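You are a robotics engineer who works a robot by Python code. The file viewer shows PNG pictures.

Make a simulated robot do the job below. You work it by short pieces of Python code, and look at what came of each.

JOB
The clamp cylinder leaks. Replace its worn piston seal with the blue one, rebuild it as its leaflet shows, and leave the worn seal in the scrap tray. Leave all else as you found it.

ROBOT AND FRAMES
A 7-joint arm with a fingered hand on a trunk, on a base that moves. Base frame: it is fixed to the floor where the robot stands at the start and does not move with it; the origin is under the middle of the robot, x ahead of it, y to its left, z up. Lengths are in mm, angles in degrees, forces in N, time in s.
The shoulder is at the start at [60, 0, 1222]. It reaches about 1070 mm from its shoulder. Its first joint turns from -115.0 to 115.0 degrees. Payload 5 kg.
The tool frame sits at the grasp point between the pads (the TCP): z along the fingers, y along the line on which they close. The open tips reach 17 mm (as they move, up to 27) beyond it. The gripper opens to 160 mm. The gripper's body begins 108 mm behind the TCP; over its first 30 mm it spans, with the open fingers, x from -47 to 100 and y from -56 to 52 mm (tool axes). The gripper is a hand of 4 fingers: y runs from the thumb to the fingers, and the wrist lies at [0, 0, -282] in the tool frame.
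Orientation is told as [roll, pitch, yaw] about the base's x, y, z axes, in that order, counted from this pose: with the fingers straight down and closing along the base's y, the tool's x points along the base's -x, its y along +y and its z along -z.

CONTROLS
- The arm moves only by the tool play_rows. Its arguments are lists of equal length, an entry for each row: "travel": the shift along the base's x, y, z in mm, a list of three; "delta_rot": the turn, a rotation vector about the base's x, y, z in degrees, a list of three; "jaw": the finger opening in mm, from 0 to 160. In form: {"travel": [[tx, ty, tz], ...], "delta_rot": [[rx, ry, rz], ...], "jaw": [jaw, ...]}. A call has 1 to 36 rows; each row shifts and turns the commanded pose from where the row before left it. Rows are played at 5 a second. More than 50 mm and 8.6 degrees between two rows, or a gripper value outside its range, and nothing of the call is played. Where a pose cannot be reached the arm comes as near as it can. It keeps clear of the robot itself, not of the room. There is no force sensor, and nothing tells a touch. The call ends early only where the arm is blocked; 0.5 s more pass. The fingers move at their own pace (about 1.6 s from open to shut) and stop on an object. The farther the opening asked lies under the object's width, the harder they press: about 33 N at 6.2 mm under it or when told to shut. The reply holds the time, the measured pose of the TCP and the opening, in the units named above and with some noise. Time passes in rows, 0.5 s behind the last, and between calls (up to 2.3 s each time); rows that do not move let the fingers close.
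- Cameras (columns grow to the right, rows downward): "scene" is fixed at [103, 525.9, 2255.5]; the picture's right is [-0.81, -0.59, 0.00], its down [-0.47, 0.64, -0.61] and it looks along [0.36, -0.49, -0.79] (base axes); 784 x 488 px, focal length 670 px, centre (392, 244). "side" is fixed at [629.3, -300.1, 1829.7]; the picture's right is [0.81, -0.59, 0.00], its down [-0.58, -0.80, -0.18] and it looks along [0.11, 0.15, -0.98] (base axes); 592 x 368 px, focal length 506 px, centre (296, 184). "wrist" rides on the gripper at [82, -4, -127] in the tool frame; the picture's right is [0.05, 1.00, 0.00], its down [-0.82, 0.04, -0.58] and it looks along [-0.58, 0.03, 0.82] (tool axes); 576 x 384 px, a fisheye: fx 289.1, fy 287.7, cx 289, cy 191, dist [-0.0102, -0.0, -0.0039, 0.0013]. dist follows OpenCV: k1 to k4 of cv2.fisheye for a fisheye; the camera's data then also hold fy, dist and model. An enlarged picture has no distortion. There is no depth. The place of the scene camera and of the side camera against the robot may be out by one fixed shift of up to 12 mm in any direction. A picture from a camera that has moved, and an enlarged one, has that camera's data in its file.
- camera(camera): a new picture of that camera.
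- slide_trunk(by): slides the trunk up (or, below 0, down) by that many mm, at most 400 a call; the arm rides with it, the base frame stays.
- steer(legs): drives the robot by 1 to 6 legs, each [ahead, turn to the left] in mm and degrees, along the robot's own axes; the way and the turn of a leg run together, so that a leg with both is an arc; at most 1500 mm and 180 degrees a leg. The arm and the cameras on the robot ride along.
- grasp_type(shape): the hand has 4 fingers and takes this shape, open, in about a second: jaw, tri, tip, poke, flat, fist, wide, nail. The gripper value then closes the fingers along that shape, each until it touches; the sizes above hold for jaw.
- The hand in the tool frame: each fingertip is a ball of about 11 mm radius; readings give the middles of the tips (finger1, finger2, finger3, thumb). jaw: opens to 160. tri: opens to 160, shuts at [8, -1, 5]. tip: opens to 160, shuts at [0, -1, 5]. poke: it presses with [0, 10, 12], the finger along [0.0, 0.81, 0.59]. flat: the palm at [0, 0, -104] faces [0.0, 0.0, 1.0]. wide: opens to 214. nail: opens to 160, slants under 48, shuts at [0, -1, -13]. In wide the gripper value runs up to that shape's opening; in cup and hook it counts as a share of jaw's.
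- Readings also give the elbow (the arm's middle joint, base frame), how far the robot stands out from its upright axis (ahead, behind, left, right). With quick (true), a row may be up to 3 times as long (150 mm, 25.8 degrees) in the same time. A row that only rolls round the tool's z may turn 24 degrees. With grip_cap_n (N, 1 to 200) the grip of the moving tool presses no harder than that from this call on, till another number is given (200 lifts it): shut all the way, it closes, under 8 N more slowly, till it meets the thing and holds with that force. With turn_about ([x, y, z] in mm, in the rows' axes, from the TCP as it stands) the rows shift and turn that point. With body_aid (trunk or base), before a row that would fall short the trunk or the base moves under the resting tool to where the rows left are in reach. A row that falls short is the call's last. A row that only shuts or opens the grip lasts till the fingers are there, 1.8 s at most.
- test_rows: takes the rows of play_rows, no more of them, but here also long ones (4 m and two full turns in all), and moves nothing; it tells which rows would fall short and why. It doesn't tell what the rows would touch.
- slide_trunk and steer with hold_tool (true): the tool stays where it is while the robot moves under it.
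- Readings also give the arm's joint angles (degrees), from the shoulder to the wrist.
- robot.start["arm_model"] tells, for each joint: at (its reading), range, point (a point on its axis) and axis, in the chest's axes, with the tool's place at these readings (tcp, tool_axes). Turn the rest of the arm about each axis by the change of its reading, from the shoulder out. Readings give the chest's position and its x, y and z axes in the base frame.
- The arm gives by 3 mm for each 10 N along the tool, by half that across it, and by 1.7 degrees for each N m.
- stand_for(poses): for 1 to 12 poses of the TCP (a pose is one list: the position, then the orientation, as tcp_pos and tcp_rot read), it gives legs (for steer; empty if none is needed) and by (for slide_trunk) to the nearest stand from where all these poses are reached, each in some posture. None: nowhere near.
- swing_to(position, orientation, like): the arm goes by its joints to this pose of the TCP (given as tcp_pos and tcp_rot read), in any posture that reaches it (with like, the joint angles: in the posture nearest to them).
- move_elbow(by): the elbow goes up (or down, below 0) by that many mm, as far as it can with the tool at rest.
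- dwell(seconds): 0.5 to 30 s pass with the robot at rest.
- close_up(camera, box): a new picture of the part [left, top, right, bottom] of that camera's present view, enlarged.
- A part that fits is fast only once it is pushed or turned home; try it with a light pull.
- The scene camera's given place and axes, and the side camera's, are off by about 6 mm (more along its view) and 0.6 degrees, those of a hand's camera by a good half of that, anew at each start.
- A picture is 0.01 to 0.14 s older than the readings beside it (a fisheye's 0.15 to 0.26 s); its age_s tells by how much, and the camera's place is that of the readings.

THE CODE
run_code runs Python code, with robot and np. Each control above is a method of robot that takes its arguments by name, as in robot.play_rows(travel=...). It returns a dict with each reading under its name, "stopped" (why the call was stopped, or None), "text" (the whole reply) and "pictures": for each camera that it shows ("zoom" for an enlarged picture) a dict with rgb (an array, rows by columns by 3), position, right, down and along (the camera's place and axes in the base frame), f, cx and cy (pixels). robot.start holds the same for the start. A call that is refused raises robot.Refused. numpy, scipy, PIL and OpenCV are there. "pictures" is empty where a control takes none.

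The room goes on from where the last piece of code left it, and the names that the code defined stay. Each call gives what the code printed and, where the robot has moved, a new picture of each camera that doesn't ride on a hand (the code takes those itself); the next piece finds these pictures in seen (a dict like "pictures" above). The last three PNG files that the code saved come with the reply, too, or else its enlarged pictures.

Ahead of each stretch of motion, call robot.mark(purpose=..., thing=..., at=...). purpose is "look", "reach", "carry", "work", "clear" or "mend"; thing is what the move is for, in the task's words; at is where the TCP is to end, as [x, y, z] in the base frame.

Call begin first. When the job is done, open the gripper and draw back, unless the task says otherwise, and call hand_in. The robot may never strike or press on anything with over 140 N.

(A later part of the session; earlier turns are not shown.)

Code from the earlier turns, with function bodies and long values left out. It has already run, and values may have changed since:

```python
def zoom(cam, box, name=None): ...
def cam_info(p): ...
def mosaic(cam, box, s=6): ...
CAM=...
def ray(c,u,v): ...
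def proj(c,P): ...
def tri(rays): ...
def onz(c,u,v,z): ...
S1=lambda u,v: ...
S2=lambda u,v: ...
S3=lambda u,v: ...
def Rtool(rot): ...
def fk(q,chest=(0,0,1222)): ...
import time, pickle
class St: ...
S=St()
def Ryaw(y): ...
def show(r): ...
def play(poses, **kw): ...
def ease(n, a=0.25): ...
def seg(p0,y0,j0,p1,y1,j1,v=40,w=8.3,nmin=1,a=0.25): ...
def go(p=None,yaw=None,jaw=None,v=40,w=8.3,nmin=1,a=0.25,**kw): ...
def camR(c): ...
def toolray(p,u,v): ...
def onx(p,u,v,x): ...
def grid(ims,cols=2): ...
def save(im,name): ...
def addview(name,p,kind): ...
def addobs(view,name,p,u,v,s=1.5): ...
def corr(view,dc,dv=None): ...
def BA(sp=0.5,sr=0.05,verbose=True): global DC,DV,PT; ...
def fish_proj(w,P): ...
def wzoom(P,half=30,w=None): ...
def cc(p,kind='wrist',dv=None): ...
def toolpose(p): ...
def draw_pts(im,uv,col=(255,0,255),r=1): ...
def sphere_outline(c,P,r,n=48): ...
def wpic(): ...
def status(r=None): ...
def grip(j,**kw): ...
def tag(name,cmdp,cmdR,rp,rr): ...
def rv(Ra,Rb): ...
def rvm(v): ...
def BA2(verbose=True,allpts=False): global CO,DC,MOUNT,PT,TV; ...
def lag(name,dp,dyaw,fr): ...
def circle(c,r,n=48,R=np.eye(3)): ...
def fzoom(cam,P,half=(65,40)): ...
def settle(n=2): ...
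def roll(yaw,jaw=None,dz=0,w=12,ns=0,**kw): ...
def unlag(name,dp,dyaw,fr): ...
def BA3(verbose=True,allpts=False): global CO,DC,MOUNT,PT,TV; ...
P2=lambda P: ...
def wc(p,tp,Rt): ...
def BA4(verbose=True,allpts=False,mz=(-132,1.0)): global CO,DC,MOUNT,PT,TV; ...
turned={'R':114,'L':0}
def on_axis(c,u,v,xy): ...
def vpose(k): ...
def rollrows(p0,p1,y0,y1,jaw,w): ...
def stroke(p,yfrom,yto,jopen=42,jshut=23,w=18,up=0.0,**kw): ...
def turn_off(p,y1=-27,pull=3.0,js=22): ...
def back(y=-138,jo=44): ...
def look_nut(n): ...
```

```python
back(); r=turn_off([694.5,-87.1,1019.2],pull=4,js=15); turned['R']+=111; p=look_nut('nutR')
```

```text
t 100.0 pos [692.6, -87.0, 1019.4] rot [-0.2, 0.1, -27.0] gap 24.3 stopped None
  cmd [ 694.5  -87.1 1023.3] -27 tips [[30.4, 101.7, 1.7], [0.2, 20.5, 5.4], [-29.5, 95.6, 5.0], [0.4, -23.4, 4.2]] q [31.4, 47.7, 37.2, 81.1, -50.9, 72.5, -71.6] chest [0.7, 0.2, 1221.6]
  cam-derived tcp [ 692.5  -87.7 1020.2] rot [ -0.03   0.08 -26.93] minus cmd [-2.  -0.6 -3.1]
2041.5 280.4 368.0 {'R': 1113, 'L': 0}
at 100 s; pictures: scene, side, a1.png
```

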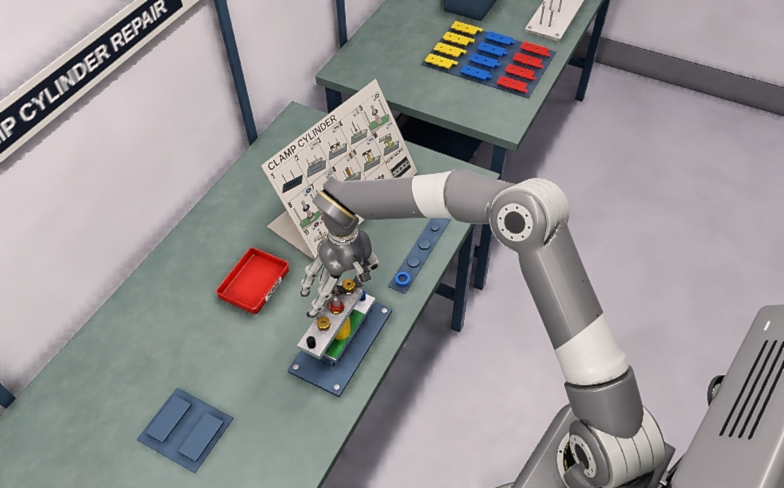

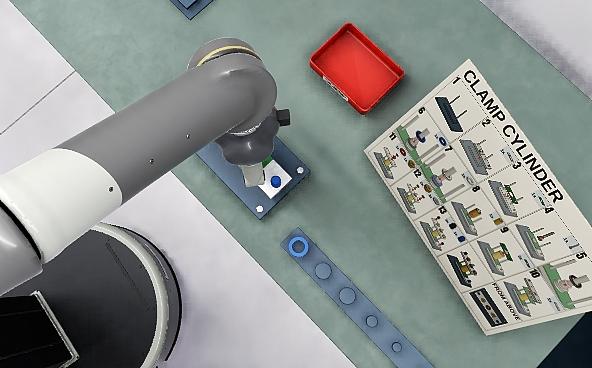

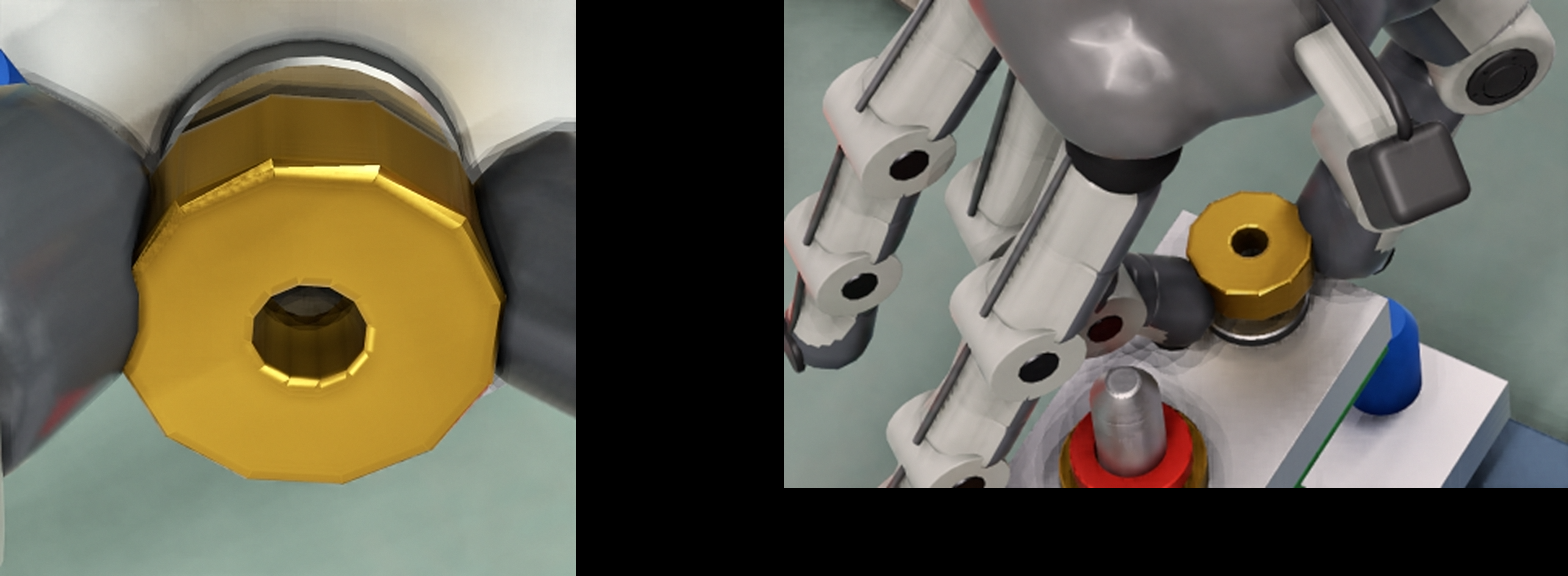

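```python
robot.mark(purpose='work',thing='right nut of the clamp cylinder',at=[684,-108,1039])
NR=np.array([694.5,-87.1,0]); ytool=S.R[:,1]
FT=np.array([0,32.2,0])
pA=NR+[0,0,1046]; pB=NR+ytool*(9.5-32.2)+[0,0,1046]; pC=pB.copy(); pC[2]=1039
rows=[(S.p,S.R,44),(NR+[0,0,1031],S.R,44),(NR+[0,0,1043],S.R,44),(pA+(pB-pA)*0.3+[0,0,2],S.R,44),(pA+(pB-pA)*0.8+[0,0,2],S.R,44),(pB,S.R,44),(pB-[0,0,4],S.R,44),(pC+[0,0,0.3],S.R,44),(pC,S.R,44)]
r=play(rows); show(r); p=look_nut('nutR')
```

```text
t 103.0 pos [683.5, -108.3, 1040.3] rot [0.1, -0.3, -27.1] gap 44.8 stopped None
  cmd [ 684.2 -107.3 1039. ] -27 tips [[29.6, 123.4, -12.9], [-0.1, 30.9, 5.5], [-30.1, 123.5, -13.2], [0.3, -35.3, 3.4]] q [34.6, 45.6, 38.9, 82.1, -50.9, 73.9, -73.9] chest [0.2, 0.1, 1221.4]
  cam-derived tcp [ 683.9 -107.1 1041.5] rot [  0.14  -0.3  -27.01] minus cmd [-0.3  0.2  2.5]
1984.0 21.5 505.5 {'R': 1113, 'L': 0}
at 103 s; pictures: scene, side, a1.png
```

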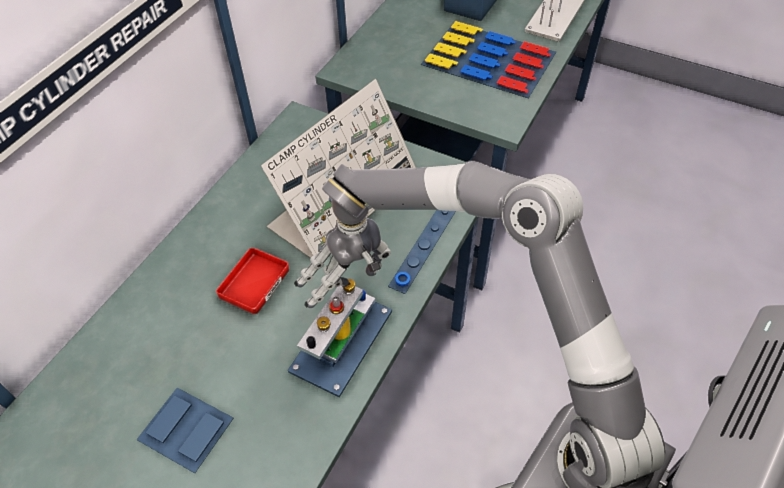

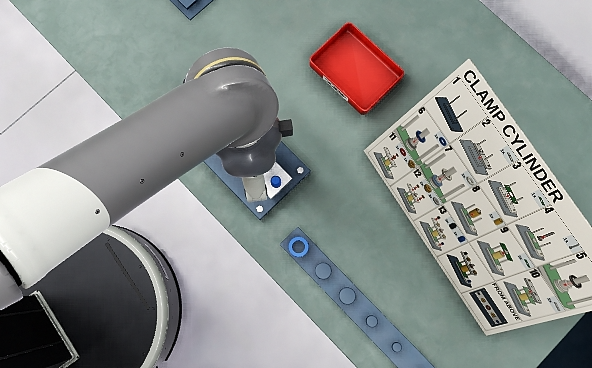

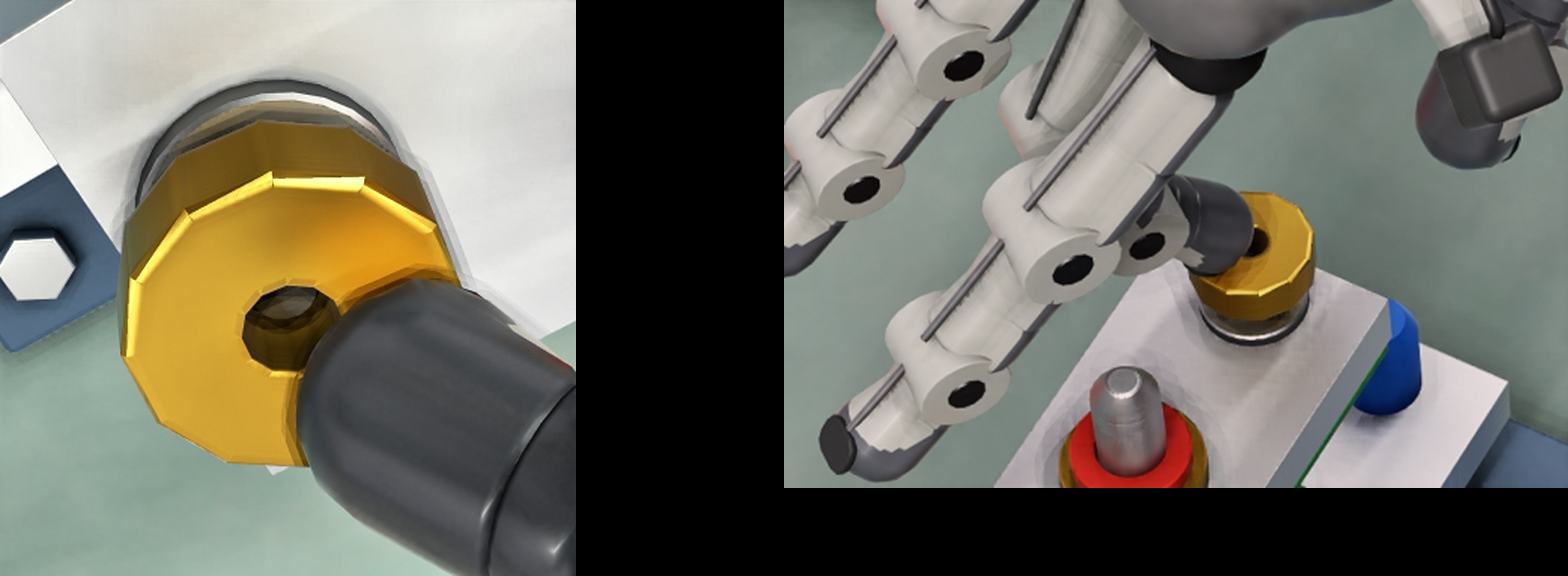

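```python
def dial(center,z0,turns,a0,rad=9.5,n=12,ft=(0,31.5),rate=1.25,ns=0):
    # center: command xy of the nut's axis; a0: start angle (deg, base frame); turns>0 anticlockwise
    off=S.R[:,0]*ft[0]+S.R[:,1]*ft[1]; N=int(round(abs(turns)*n)); rows=[]
    for i in range(N+1):
        a=np.radians(a0+360*turns*i/N)
        rows.append((np.array([center[0]+rad*np.cos(a)-off[0],center[1]+rad*np.sin(a)-off[1],z0+rate*turns*i/N]),S.R,S.jaw))
    r=play(rows); show(r); return r
a0=np.degrees(np.arctan2(ytool[1],ytool[0]))
r=dial(NR,1037.5,1,a0); p=look_nut('nutR')
```

```text
t 106.1 pos [685.4, -108.5, 1041.0] rot [0.0, -0.4, -27.1] gap 44.2 stopped None
  cmd [ 684.5 -106.7 1038.8] -27 tips [[29.6, 123.4, -12.9], [0.2, 31.7, 6.0], [-30.1, 123.5, -13.2], [0.3, -35.3, 3.4]] q [34.3, 45.5, 38.3, 81.9, -50.6, 73.9, -74.1] chest [0.3, -0.1, 1221.4]
  cam-derived tcp [ 685.4 -109.8 1041.5] rot [  0.04  -0.45 -27.04] minus cmd [ 0.9 -3.1  2.7]
1971.6 0.7 533.7 {'R': 1113, 'L': 0}
at 106 s; pictures: scene, side, a1.png
```

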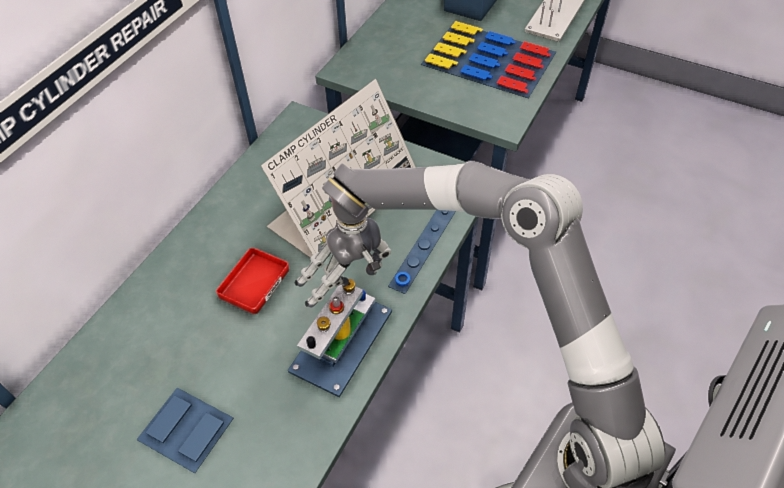

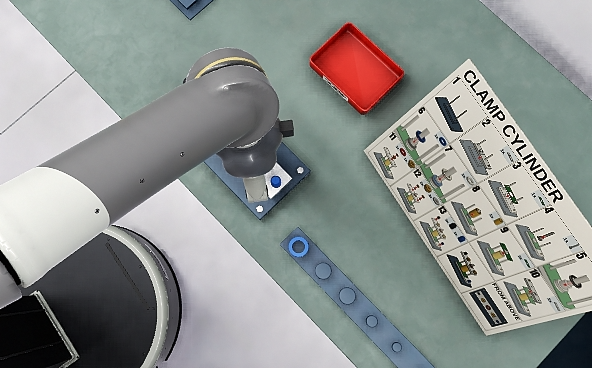

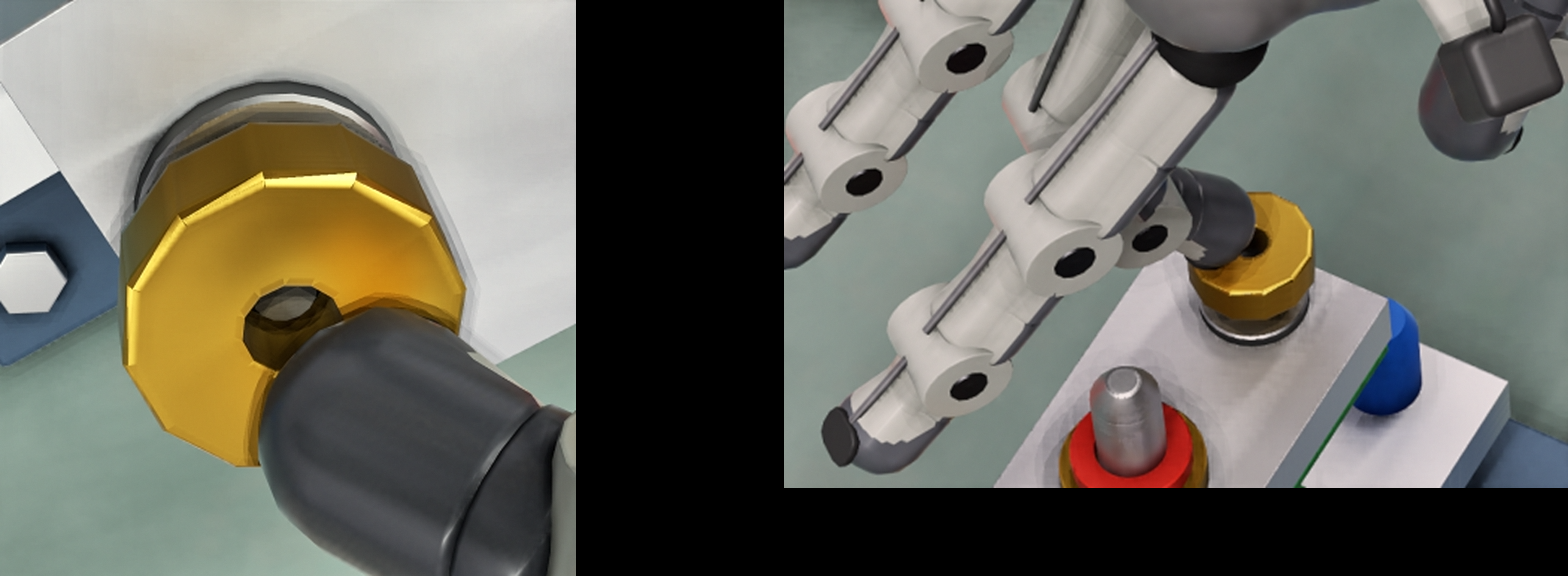

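```python
r=dial(NR+[0,2.0,0],1034.0,1.25,a0,rad=11,n=16); p=look_nut('nutR')
```

```text
t 110.8 pos [673.2, -108.6, 1040.8] rot [0.6, -0.8, -27.3] gap 49.0 stopped None
  cmd [ 670.4 -108.2 1035.6] -27 tips [[29.6, 123.4, -12.9], [0.1, 38.7, 6.7], [-30.1, 123.5, -13.2], [0.3, -35.3, 3.4]] q [36.5, 44.0, 39.7, 85.4, -50.0, 71.5, -72.7] chest [0.1, 0.1, 1222.2]
  cam-derived tcp [ 673.3 -108.8 1043.1] rot [  0.57  -0.72 -27.15] minus cmd [ 2.9 -0.6  7.5]
1984.0 -34.4 425.7 {'R': 1113, 'L': 0}
at 111 s; pictures: scene, side, a1.png
```

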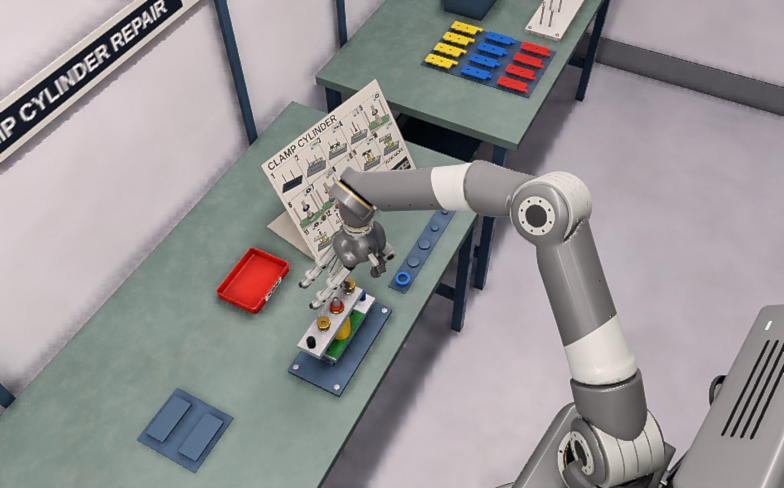

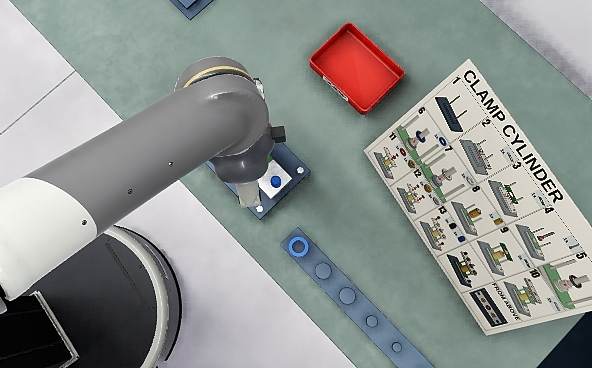

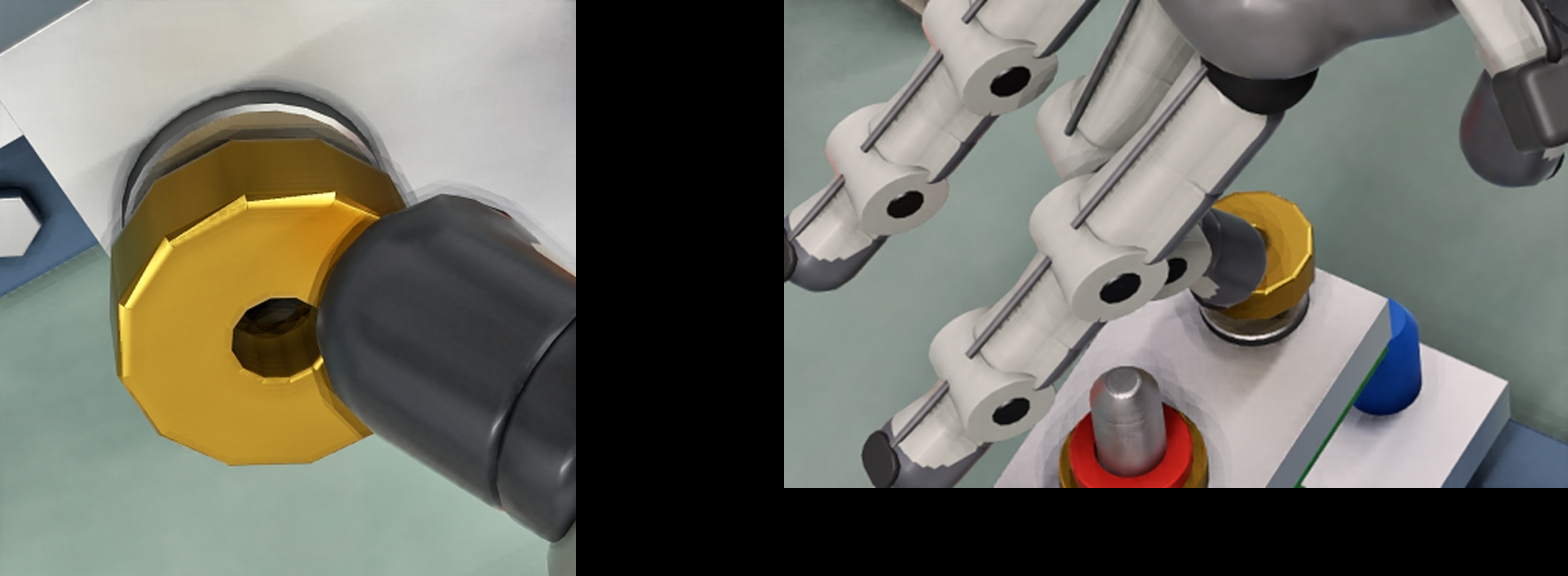

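```python
from scipy import ndimage as ndi
def nut_rise(n,guess):
    p=fzoom('scene',PT[n]+[0,0,-5],(40,25)); c=cc(p,'scene'); im=p['rgb'].astype(float)
    u,v=proj(c,PT[n]+[0,0,guess]); u0,v0=int(u),int(v)
    sub=im[v0-34:v0+35,u0-34:u0+35]
    yel=(sub[...,0]>115)&(sub[...,0]-sub[...,2]>70)
    lab,k=ndi.label(~yel); best=None
    for i in range(1,k+1):
        m=lab==i
        if m[0].any() or m[-1].any() or m[:,0].any() or m[:,-1].any(): continue
        if best is None or m.sum()>best.sum(): best=m
    if best is None or best.sum()<400: return None,p
    vv,uu=ndi.center_of_mass(best); P=on_axis(c,u0-34+uu,v0-34+vv,PT[n])
    return P-PT[n],p
robot.mark(purpose='work',thing='right nut of the clamp cylinder',at=[694,-87,1020])
pU=NR+[0,0,1049]
rows=[(S.p+[0,0,5],S.R,44),(S.p+[0,0,12],S.R,44)]
q0=rows[-1][0]
rows+=[(q0+(pU-q0)*s,Ryaw(-27-30*s),46) for s in (0.25,0.5,0.75,1.0)]
rows+=[(pU+[0,0,-26*s],Ryaw(-57-81*t),46) for s,t in zip(ease(10),np.arange(1,11)/10)]
r=play(rows); S.yaw=-138; show(r)
r=turn_off([694.5,-87.1,1019.9],pull=4,js=15); turned['R']+=111; p=look_nut('nutR'); print(nut_rise('nutR',4.5)[0])
```

```text
t 114.5 pos [693.5, -87.0, 1021.5] rot [-0.1, 0.0, -138.4] gap 46.2 stopped None
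  cmd [ 694.5  -87.1 1023. ] -138 tips [[29.6, 123.4, -12.9], [0.2, 34.7, 6.6], [-30.1, 123.5, -13.2], [-0.2, -35.9, 4.3]] q [20.0, 43.3, 18.5, 80.8, -33.6, 68.5, 31.1] chest [0.8, 0.1, 1221.9]
t 119.6 pos [694.7, -87.0, 1021.2] rot [0.1, 0.3, -27.3] gap 24.2 stopped None
  cmd [ 694.5  -87.1 1024. ] -27 tips [[29.7, 94.1, 5.0], [0.4, 20.6, 6.7], [-30.5, 103.3, 2.3], [-0.3, -24.0, 2.7]] q [31.9, 48.0, 38.3, 80.8, -51.6, 73.2, -71.3] chest [0.1, -0.7, 1220.8]
  cam-derived tcp [ 693.8  -88.  1021.9] rot [ -0.05   0.26 -27.27] minus cmd [-0.7 -0.9 -2.1]
2038.2 280.4 389.6 {'R': 1224, 'L': 0}
[0.35895835 0.34491412 4.26954942]
at 120 s; pictures: scene, side, a1.png
```

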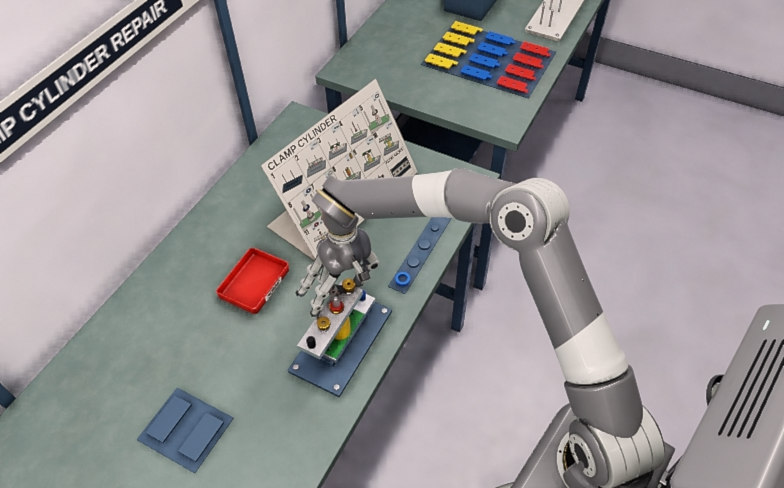

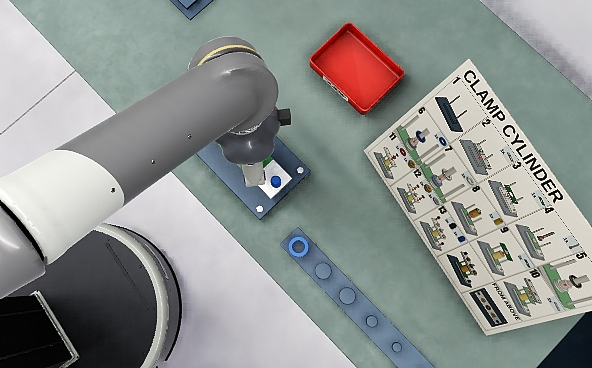

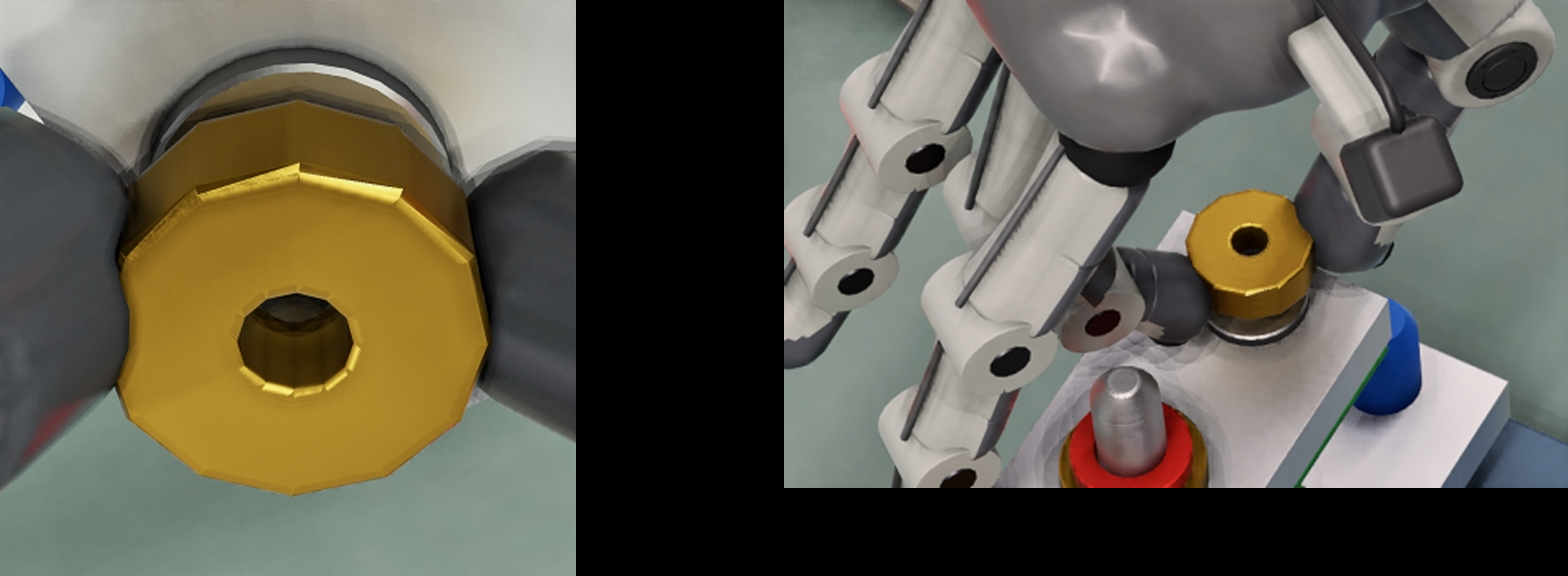

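```python
def unscrew(n,key,xy,z0,rise,nmax,y0=-138,y1=-27,pull=3.5):
    for i in range(nmax):
        t0=time.time(); back(y0)
        p=np.array([xy[0],xy[1],z0+rise])
        r=play([(p,S.R,S.jaw),(p,S.R,15)])
        if np.linalg.norm(np.array(r['tcp_pos'])-p)>4 or not 21<r['finger_gap']<33: show(r); print('off!'); return rise,'off'
        r=play(rollrows(p,p,S.yaw,y1,15,12)+[(p+[0,0,pull],Ryaw(y1),15),(p+[0,0,pull+0.1],Ryaw(y1),15)]); S.yaw=y1
        turned[key]+=y1-y0; d,_=nut_rise(n,rise+0.4)
        print(turned[key],'rise',None if d is None else d.round(2),'tcp-cmd',(np.array(r['tcp_pos'])-S.p).round(1),'gap',r['finger_gap'],'t',r['time_s'],'wall',round(time.time()-t0))
        if d is None: return rise,'lost'
        step=d[2]-rise; rise=d[2]
        if step>1.0: return rise,'free'
        if step<0.1 or np.linalg.norm(np.array(r['tcp_pos'])-S.p)>6.5: return rise,'odd'
    return rise,'more'
rise,st=unscrew('nutR','R',NR,1015.7,4.27,5); print(rise,st); p=look_nut('nutR')
```

```text
1335 rise [0.36 0.34 4.67] tcp-cmd [-1.3 -0.3 -2.1] gap 27.0 t 128.9 wall 5
1446 rise [0.89 0.85 9.85] tcp-cmd [ 0.3 -0.2  2.6] gap 25.3 t 138.3 wall 4
9.847476391258283 free
  cam-derived tcp [ 694.2  -89.1 1026. ] rot [ -0.07  -0.08 -27.3 ] minus cmd [-0.3 -2.   2. ]
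2034.9 273.5 433.5 {'R': 1446, 'L': 0}
at 138 s; pictures: scene, side, a1.png
```

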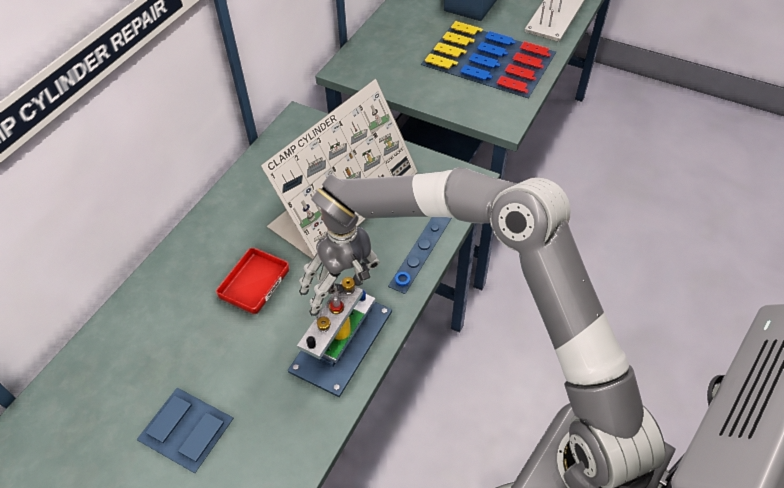

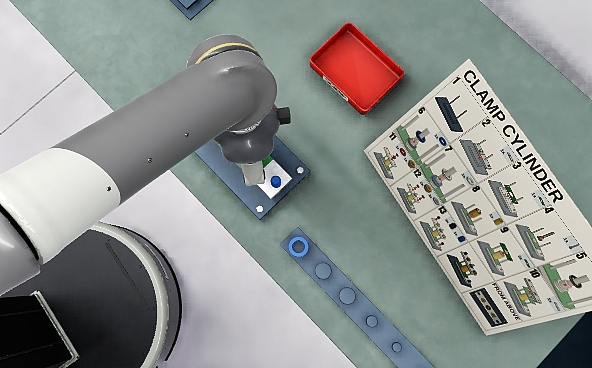

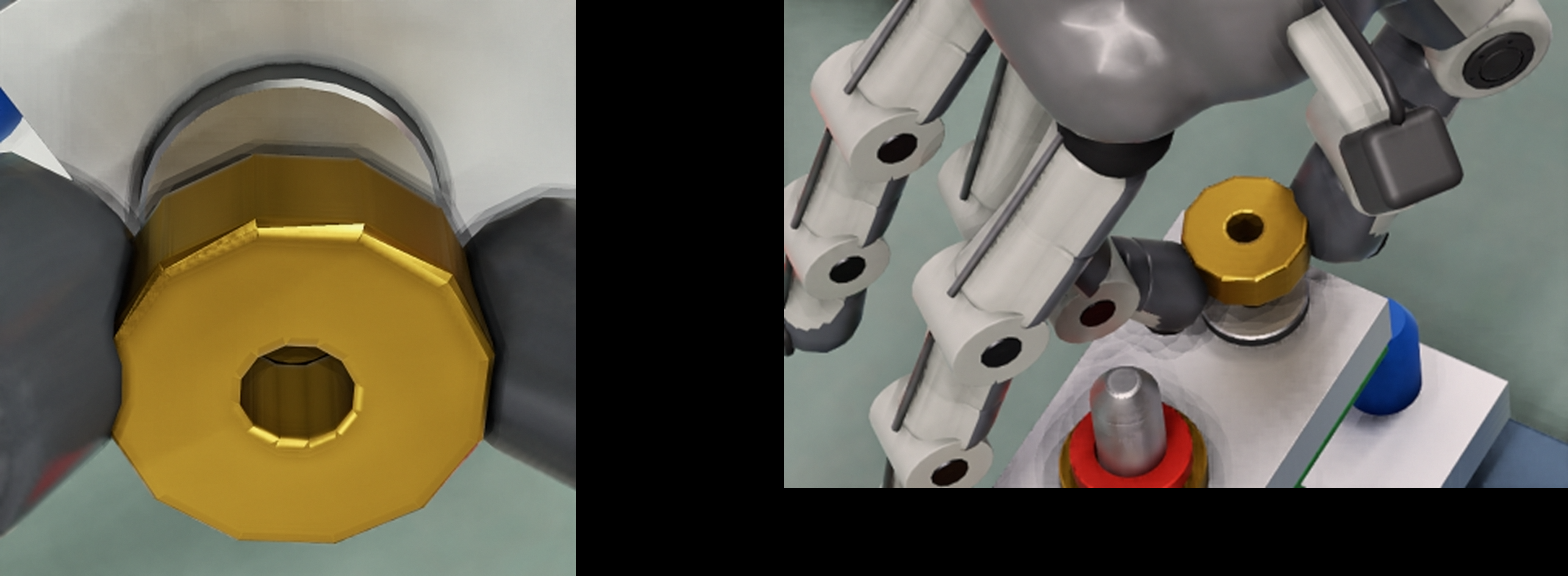

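```python
CS=cc(CAM['scene'],'scene'); CD=cc(CAM['side'],'side')
S4=lambda u,v:(125+u/6,375+v/6)
zt=PT['ped1'][2]
bars={'far':[onz(CS,*S4(*a),zt) for a in [(297,123),(398,177),(229,403),(124,347)]],'near':[onz(CS,*S4(*a),zt) for a in [(488,226),(592,282),(426,516),(320,458)]]}
for k,b in bars.items(): b=np.array(b); print(k,b.round(1).tolist(),b.mean(0).round(1),np.linalg.norm(b[0]-b[1]).round(1),np.linalg.norm(b[1]-b[2]).round(1), np.degrees(np.arctan2(*(b[2]+b[3]-b[0]-b[1])[[0,1]])).round(1))
print([onz(CS,*S4(*a),PT['stripN'][2]).round(1).tolist() for a in [(313,75),(652,258),(420,587),(70,387)]])
print('table edge',[onz(CS,*a,851).round(0).tolist() for a in [(500,175),(420,312),(320,487)]])
for k in PT: print(k,PT[k].round(1))
def reach(P,yaw):
    d=np.array(P,float)-S.p; up=max(0,1080-S.p[2])
    t=robot.test_rows(travel=[[0,0,up],[d[0],d[1],0],[0,0,d[2]-up]],delta_rot=[[0,0,0],[0,0,yaw-S.yaw],[0,0,0]],jaw=[30]*3)['text']; return t.split('\n')[0]
for n in('ped1','ped2','ped3','ped4'): print(n,reach(PT[n]+[0,0,14],-81))
for k,b in bars.items(): print(k,reach(np.mean(b,0)+[0,0,14],-81))
print('tray',reach([965,-40,885],-81), reach([925,-40,885],-81))
```

```text
far [[899.8, 304.5, 861.1], [852.6, 297.0, 861.1], [837.4, 394.0, 861.1], [884.5, 402.4, 861.1]] [868.6 349.5 861.1] 47.8 98.2 -8.9
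near [[811.1, 290.7, 861.1], [764.0, 283.4, 861.1], [749.1, 380.6, 861.1], [795.5, 388.4, 861.1]] [779.9 335.8 861.1] 47.6 98.3 -8.9
[[913.9, 286.0, 853.9], [756.1, 262.2, 853.9], [735.4, 398.8, 853.9], [892.8, 423.6, 853.9]]
table edge [[660.0, -730.0, 851.0], [580.0, -211.0, 851.0], [503.0, 264.0, 851.0]]
black [ 669.3   71.5 1026. ]
blue [ 666.7 -258.   870.9]
bluecap [ 701.6 -136.7  924.9]
boltFL [722.4  89.3 866.7]
boltFR [ 757.5 -138.1  866.6]
boltNL [613.5  72.4 866.7]
boltNR [ 648.4 -154.9  866.7]
bp_FR [ 731.1 -147.1  896.4]
bp_NR [ 676.4 -155.5  896.4]
gask_NR [ 668.5 -104.1  897.9]
nutL [ 677.3   21.4 1019.4]
nutR [ 693.9  -87.5 1019.5]
ped1 [ 679.4 -322.2  861.1]
ped2 [ 689.3 -386.5  861. ]
ped3 [ 699.1 -450.3  860.9]
ped4 [ 709.1 -514.9  860.9]
ped5 [ 719.  -579.2  860.9]
rodtop [ 685.4  -33.1 1039.5]
stripF [ 689.  -225.   854.5]
stripN [ 640.7 -232.4  853.9]
tp_FL [694.7  89.6 998.4]
tp_FR [723.7 -97.8 998.8]
tp_NL [639.8  81.3 998.3]
tp_NR [ 668.9 -106.4  998.6]
ped1 every row is in reach
ped2 every row is in reach
ped3 would fall short: row 2, 3 (row 2: the arm is stretched; short by 17.0 mm and 2.0 degrees; another posture of the arm reaches the last pose; with body_aid the robot looks for a place from which the rows are in reach)
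ped4 would fall short: row 2, 3 (row 2: the arm is stretched; short by 92.0 mm and 11.0 degrees; no clear posture reaches the last pose from here; it does with the base 200.0 mm ahead and 0.0 to the left; it does with the tool turned by [-18.0, -24.0, 0.0] degrees about the base axes; with body_aid the robot looks for a place from which the rows are in reach)
far would fall short: row 2, 3 (row 2: the arm is stretched; short by 166.0 mm and 19.0 degrees; no clear posture reaches the last pose from here; it does with the base 200.0 mm ahead and 0.0 to the left; with body_aid the robot looks for a place from which the rows are in reach)
near would fall short: row 2, 3 (row 2: the arm is stretched; short by 38.0 mm and 5.0 degrees; no clear posture reaches the last pose from here; it does with the base 100.0 mm ahead and 0.0 to the left; it does with the tool turned by [2.0, -15.0, 0.0] degrees about the base axes; with body_aid the robot looks for a place from which the rows are in reach)
tray would fall short: row 2, 3 (row 2: the arm is stretched; short by 138.0 mm and 27.0 degrees; no clear posture reaches the last pose from here; it does with the base 200.0 mm ahead and 0.0 to the left; with body_aid the robot looks for a place from which the rows are in reach) would fall short: row 2, 3 (row 2: the arm is stretched; short by 97.0 mm and 22.0 degrees; no clear posture reaches the last pose from here; it does with the base 200.0 mm ahead and 0.0 to the left; with body_aid the robot looks for a place from which the rows are in reach)
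at 138 s; pictures: scene, side
```

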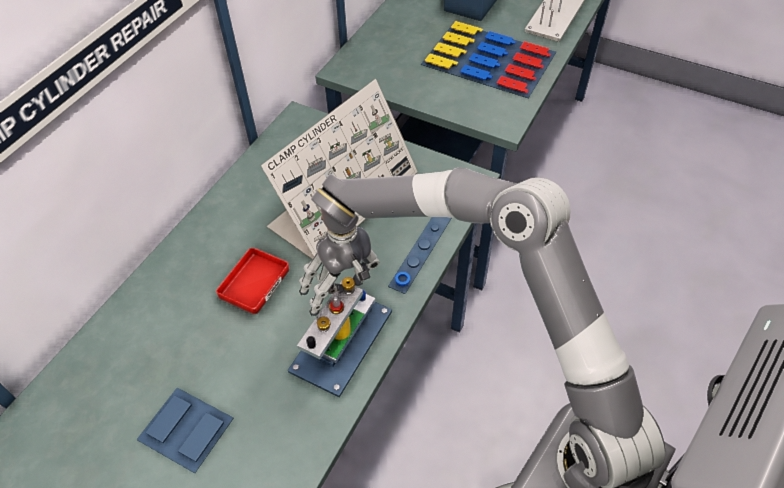

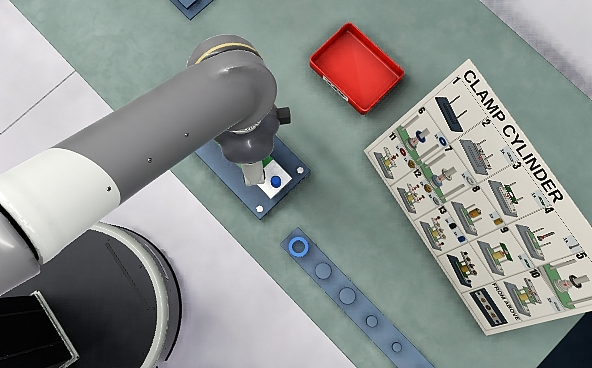

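```python
poses=[[869,350,875,0,0,-81],[869,350,1070,0,0,-81],[780,336,875,0,0,-81],[960,-40,880,0,0,-81],[709,-515,875,0,0,-81],[685,-33,930,0,0,-81],[677,21,1016,0,0,-138],[677,21,1016,0,0,-27],[685,-33,1080,0,0,-81]]
r=robot.stand_for(poses=poses); print(r['text'])
save(robot.start['pictures']['wrist'],'a1.png')
```

```text
legs: [[300.0, 0.0]]
by: 0.0
at 138 s; pictures: scene, side, a1.png
```

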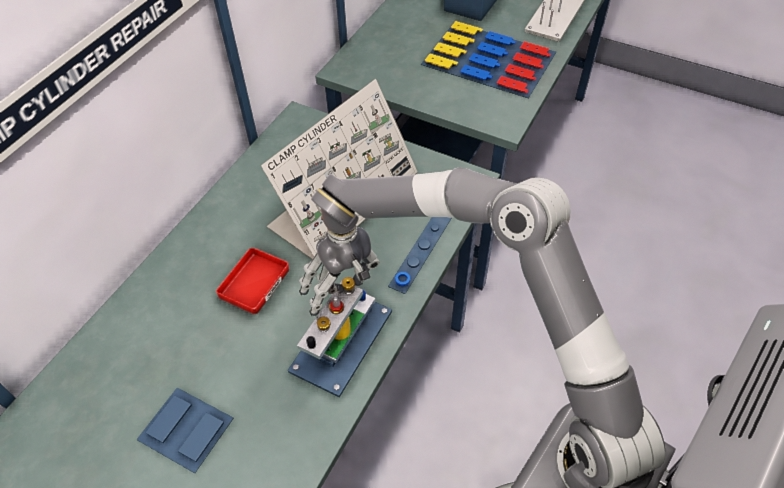

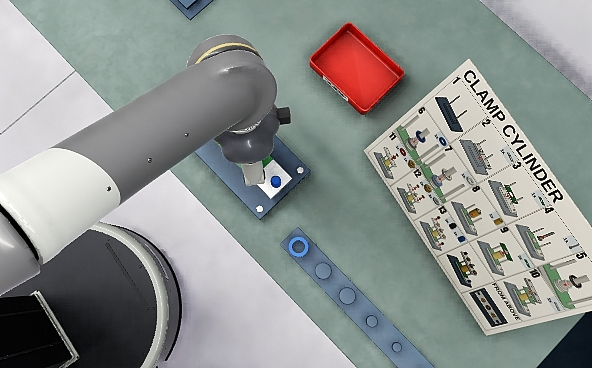

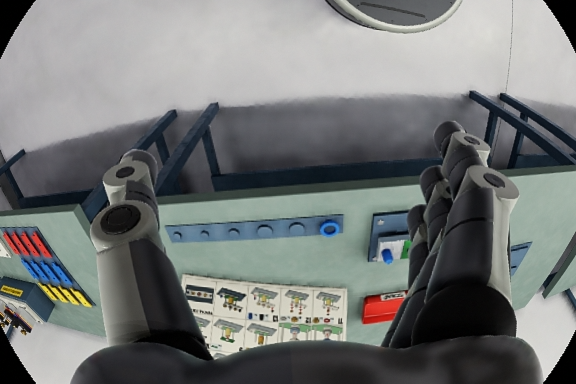

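```python
robot.mark(purpose='carry',thing='right nut to its pedestal',at=[699,-450,875])
p0=S.p.copy()
r=play([(p0+[0,0,dz],S.R,15) for dz in (3,8,15,25,36,44,48)]); show(r)
w=status(); pn=wzoom(S.p+[0,0,3],45,w)
# the bare tie rod, washer and plate, seen on the way
save(grid([pn,wzoom(PT['nutR']-[0,0,12],40,w),fzoom('scene',PT['nutR']+[0,0,15],(55,34))],3),'a1.png')
r=robot.steer(legs=[[200,0]],hold_tool=True); print(r['text']); w=status()
```

```text
t 140.7 pos [694.2, -87.7, 1072.5] rot [-0.1, 0.0, -27.3] gap 25.3 stopped None
  cmd [ 694.5  -87.1 1072. ] -27 tips [[30.2, 94.7, 4.6], [0.9, 21.3, 5.1], [-30.5, 95.5, 3.6], [0.2, -22.9, 3.4]] q [32.5, 44.7, 39.9, 78.5, -51.9, 79.4, -74.8] chest [0.7, 1.0, 1221.3]
  cam-derived tcp [ 695.   -87.4 1073. ] rot [ -0.12  -0.09 -27.17] minus cmd [ 0.5 -0.3  1. ]
time_s: 145.2
tcp_pos: [694.3, -85.4, 1072.1]
tcp_rot: [0.0, 0.0, -27.0]
finger_gap: 25.3
shape: tip
fingertips: [[30.2, 94.7, 4.6], [0.9, 21.3, 5.1], [-30.5, 95.5, 3.6], [0.2, -22.9, 3.4]]
joint angles: [55.6, 19.2, 50.3, 119.4, -34.9, 58.1, -72.3]
elbow: [371.2, -107.1, 1579.6]
trunk travel left (down, up): [-831.0, 159.0]
robot x, y, heading: [201.4, -1.3, 0.4]
stands out: [580.0, 302.0, 345.0, 345.0]
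chest position: [200.0, 1.4, 1221.5]
chest axes: [[1.0, 0.0033, -0.0004], [-0.0033, 1.0, 0.0001], [0.0004, -0.0001, 1.0]]
  cam-derived tcp [ 694.9  -84.6 1073. ] rot [ -0.06  -0.12 -26.91] minus cmd [0.4 2.5 1. ]
at 145 s; pictures: scene, side
```

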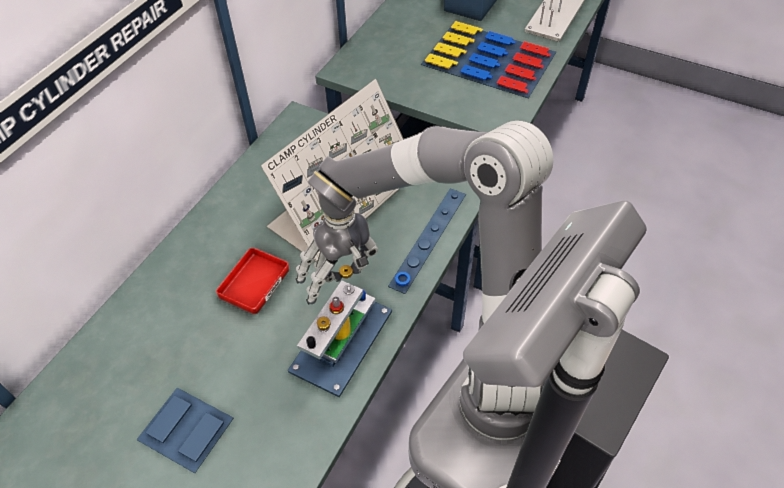

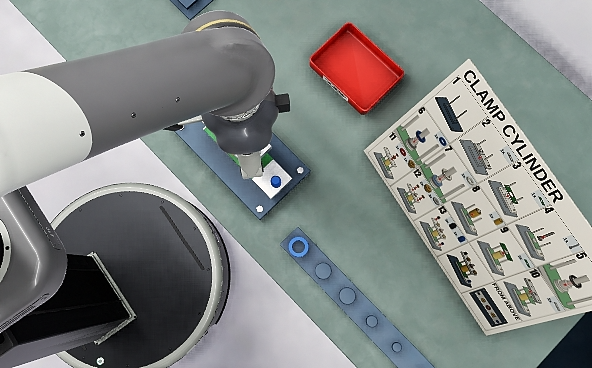

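```python
S.p=np.array([695.0,-84.6,1072.0]); S.yaw=-26.9; S.R=Ryaw(S.yaw)
def pred(p,tp=None,Rt=None,names=None):
    c=wc(p,S.p if tp is None else tp,S.R if Rt is None else Rt)
    return {n:proj(c,P).round(0).tolist() for n,P in PT.items() if (names is None or n in names) and (0<proj(c,P)).all() and (proj(c,P)<576).all() and (P-c['position'])@c['along']>0}
W7=[wzoom(P,h,w) for P,h in ((S.p+[0,0,3],45),(PT['nutR']-[0,0,10],36),(PT['rodtop'],36),(PT['black'],36),(PT['boltNR'],30),(PT['blue'],36))]
for p in W7: print(pred(p))
save(grid(W7,3),'a2.png'); save(fzoom('scene',PT['nutR']+[0,0,25],(55,34)),'a3.png')
```

```text
{'boltFR': [180.0, 69.0], 'bp_FR': [66.0, 40.0], 'nutR': [274.0, 33.0], 'tp_FR': [296.0, 188.0]}
{'bluecap': [0.0, 259.0], 'boltFR': [191.0, 415.0], 'bp_FR': [55.0, 380.0], 'nutR': [302.0, 373.0], 'tp_FR': [329.0, 557.0], 'tp_NR': [20.0, 135.0]}
{'rodtop': [272.0, 342.0]}
{'black': [199.0, 376.0], 'tp_FL': [188.0, 467.0], 'tp_NL': [158.0, 172.0]}
{'boltNR': [326.0, 348.0]}
{'blue': [341.0, 335.0], 'ped1': [168.0, 477.0], 'stripF': [557.0, 338.0], 'stripN': [390.0, 146.0]}
at 145 s; pictures: a2.png, a3.png
```

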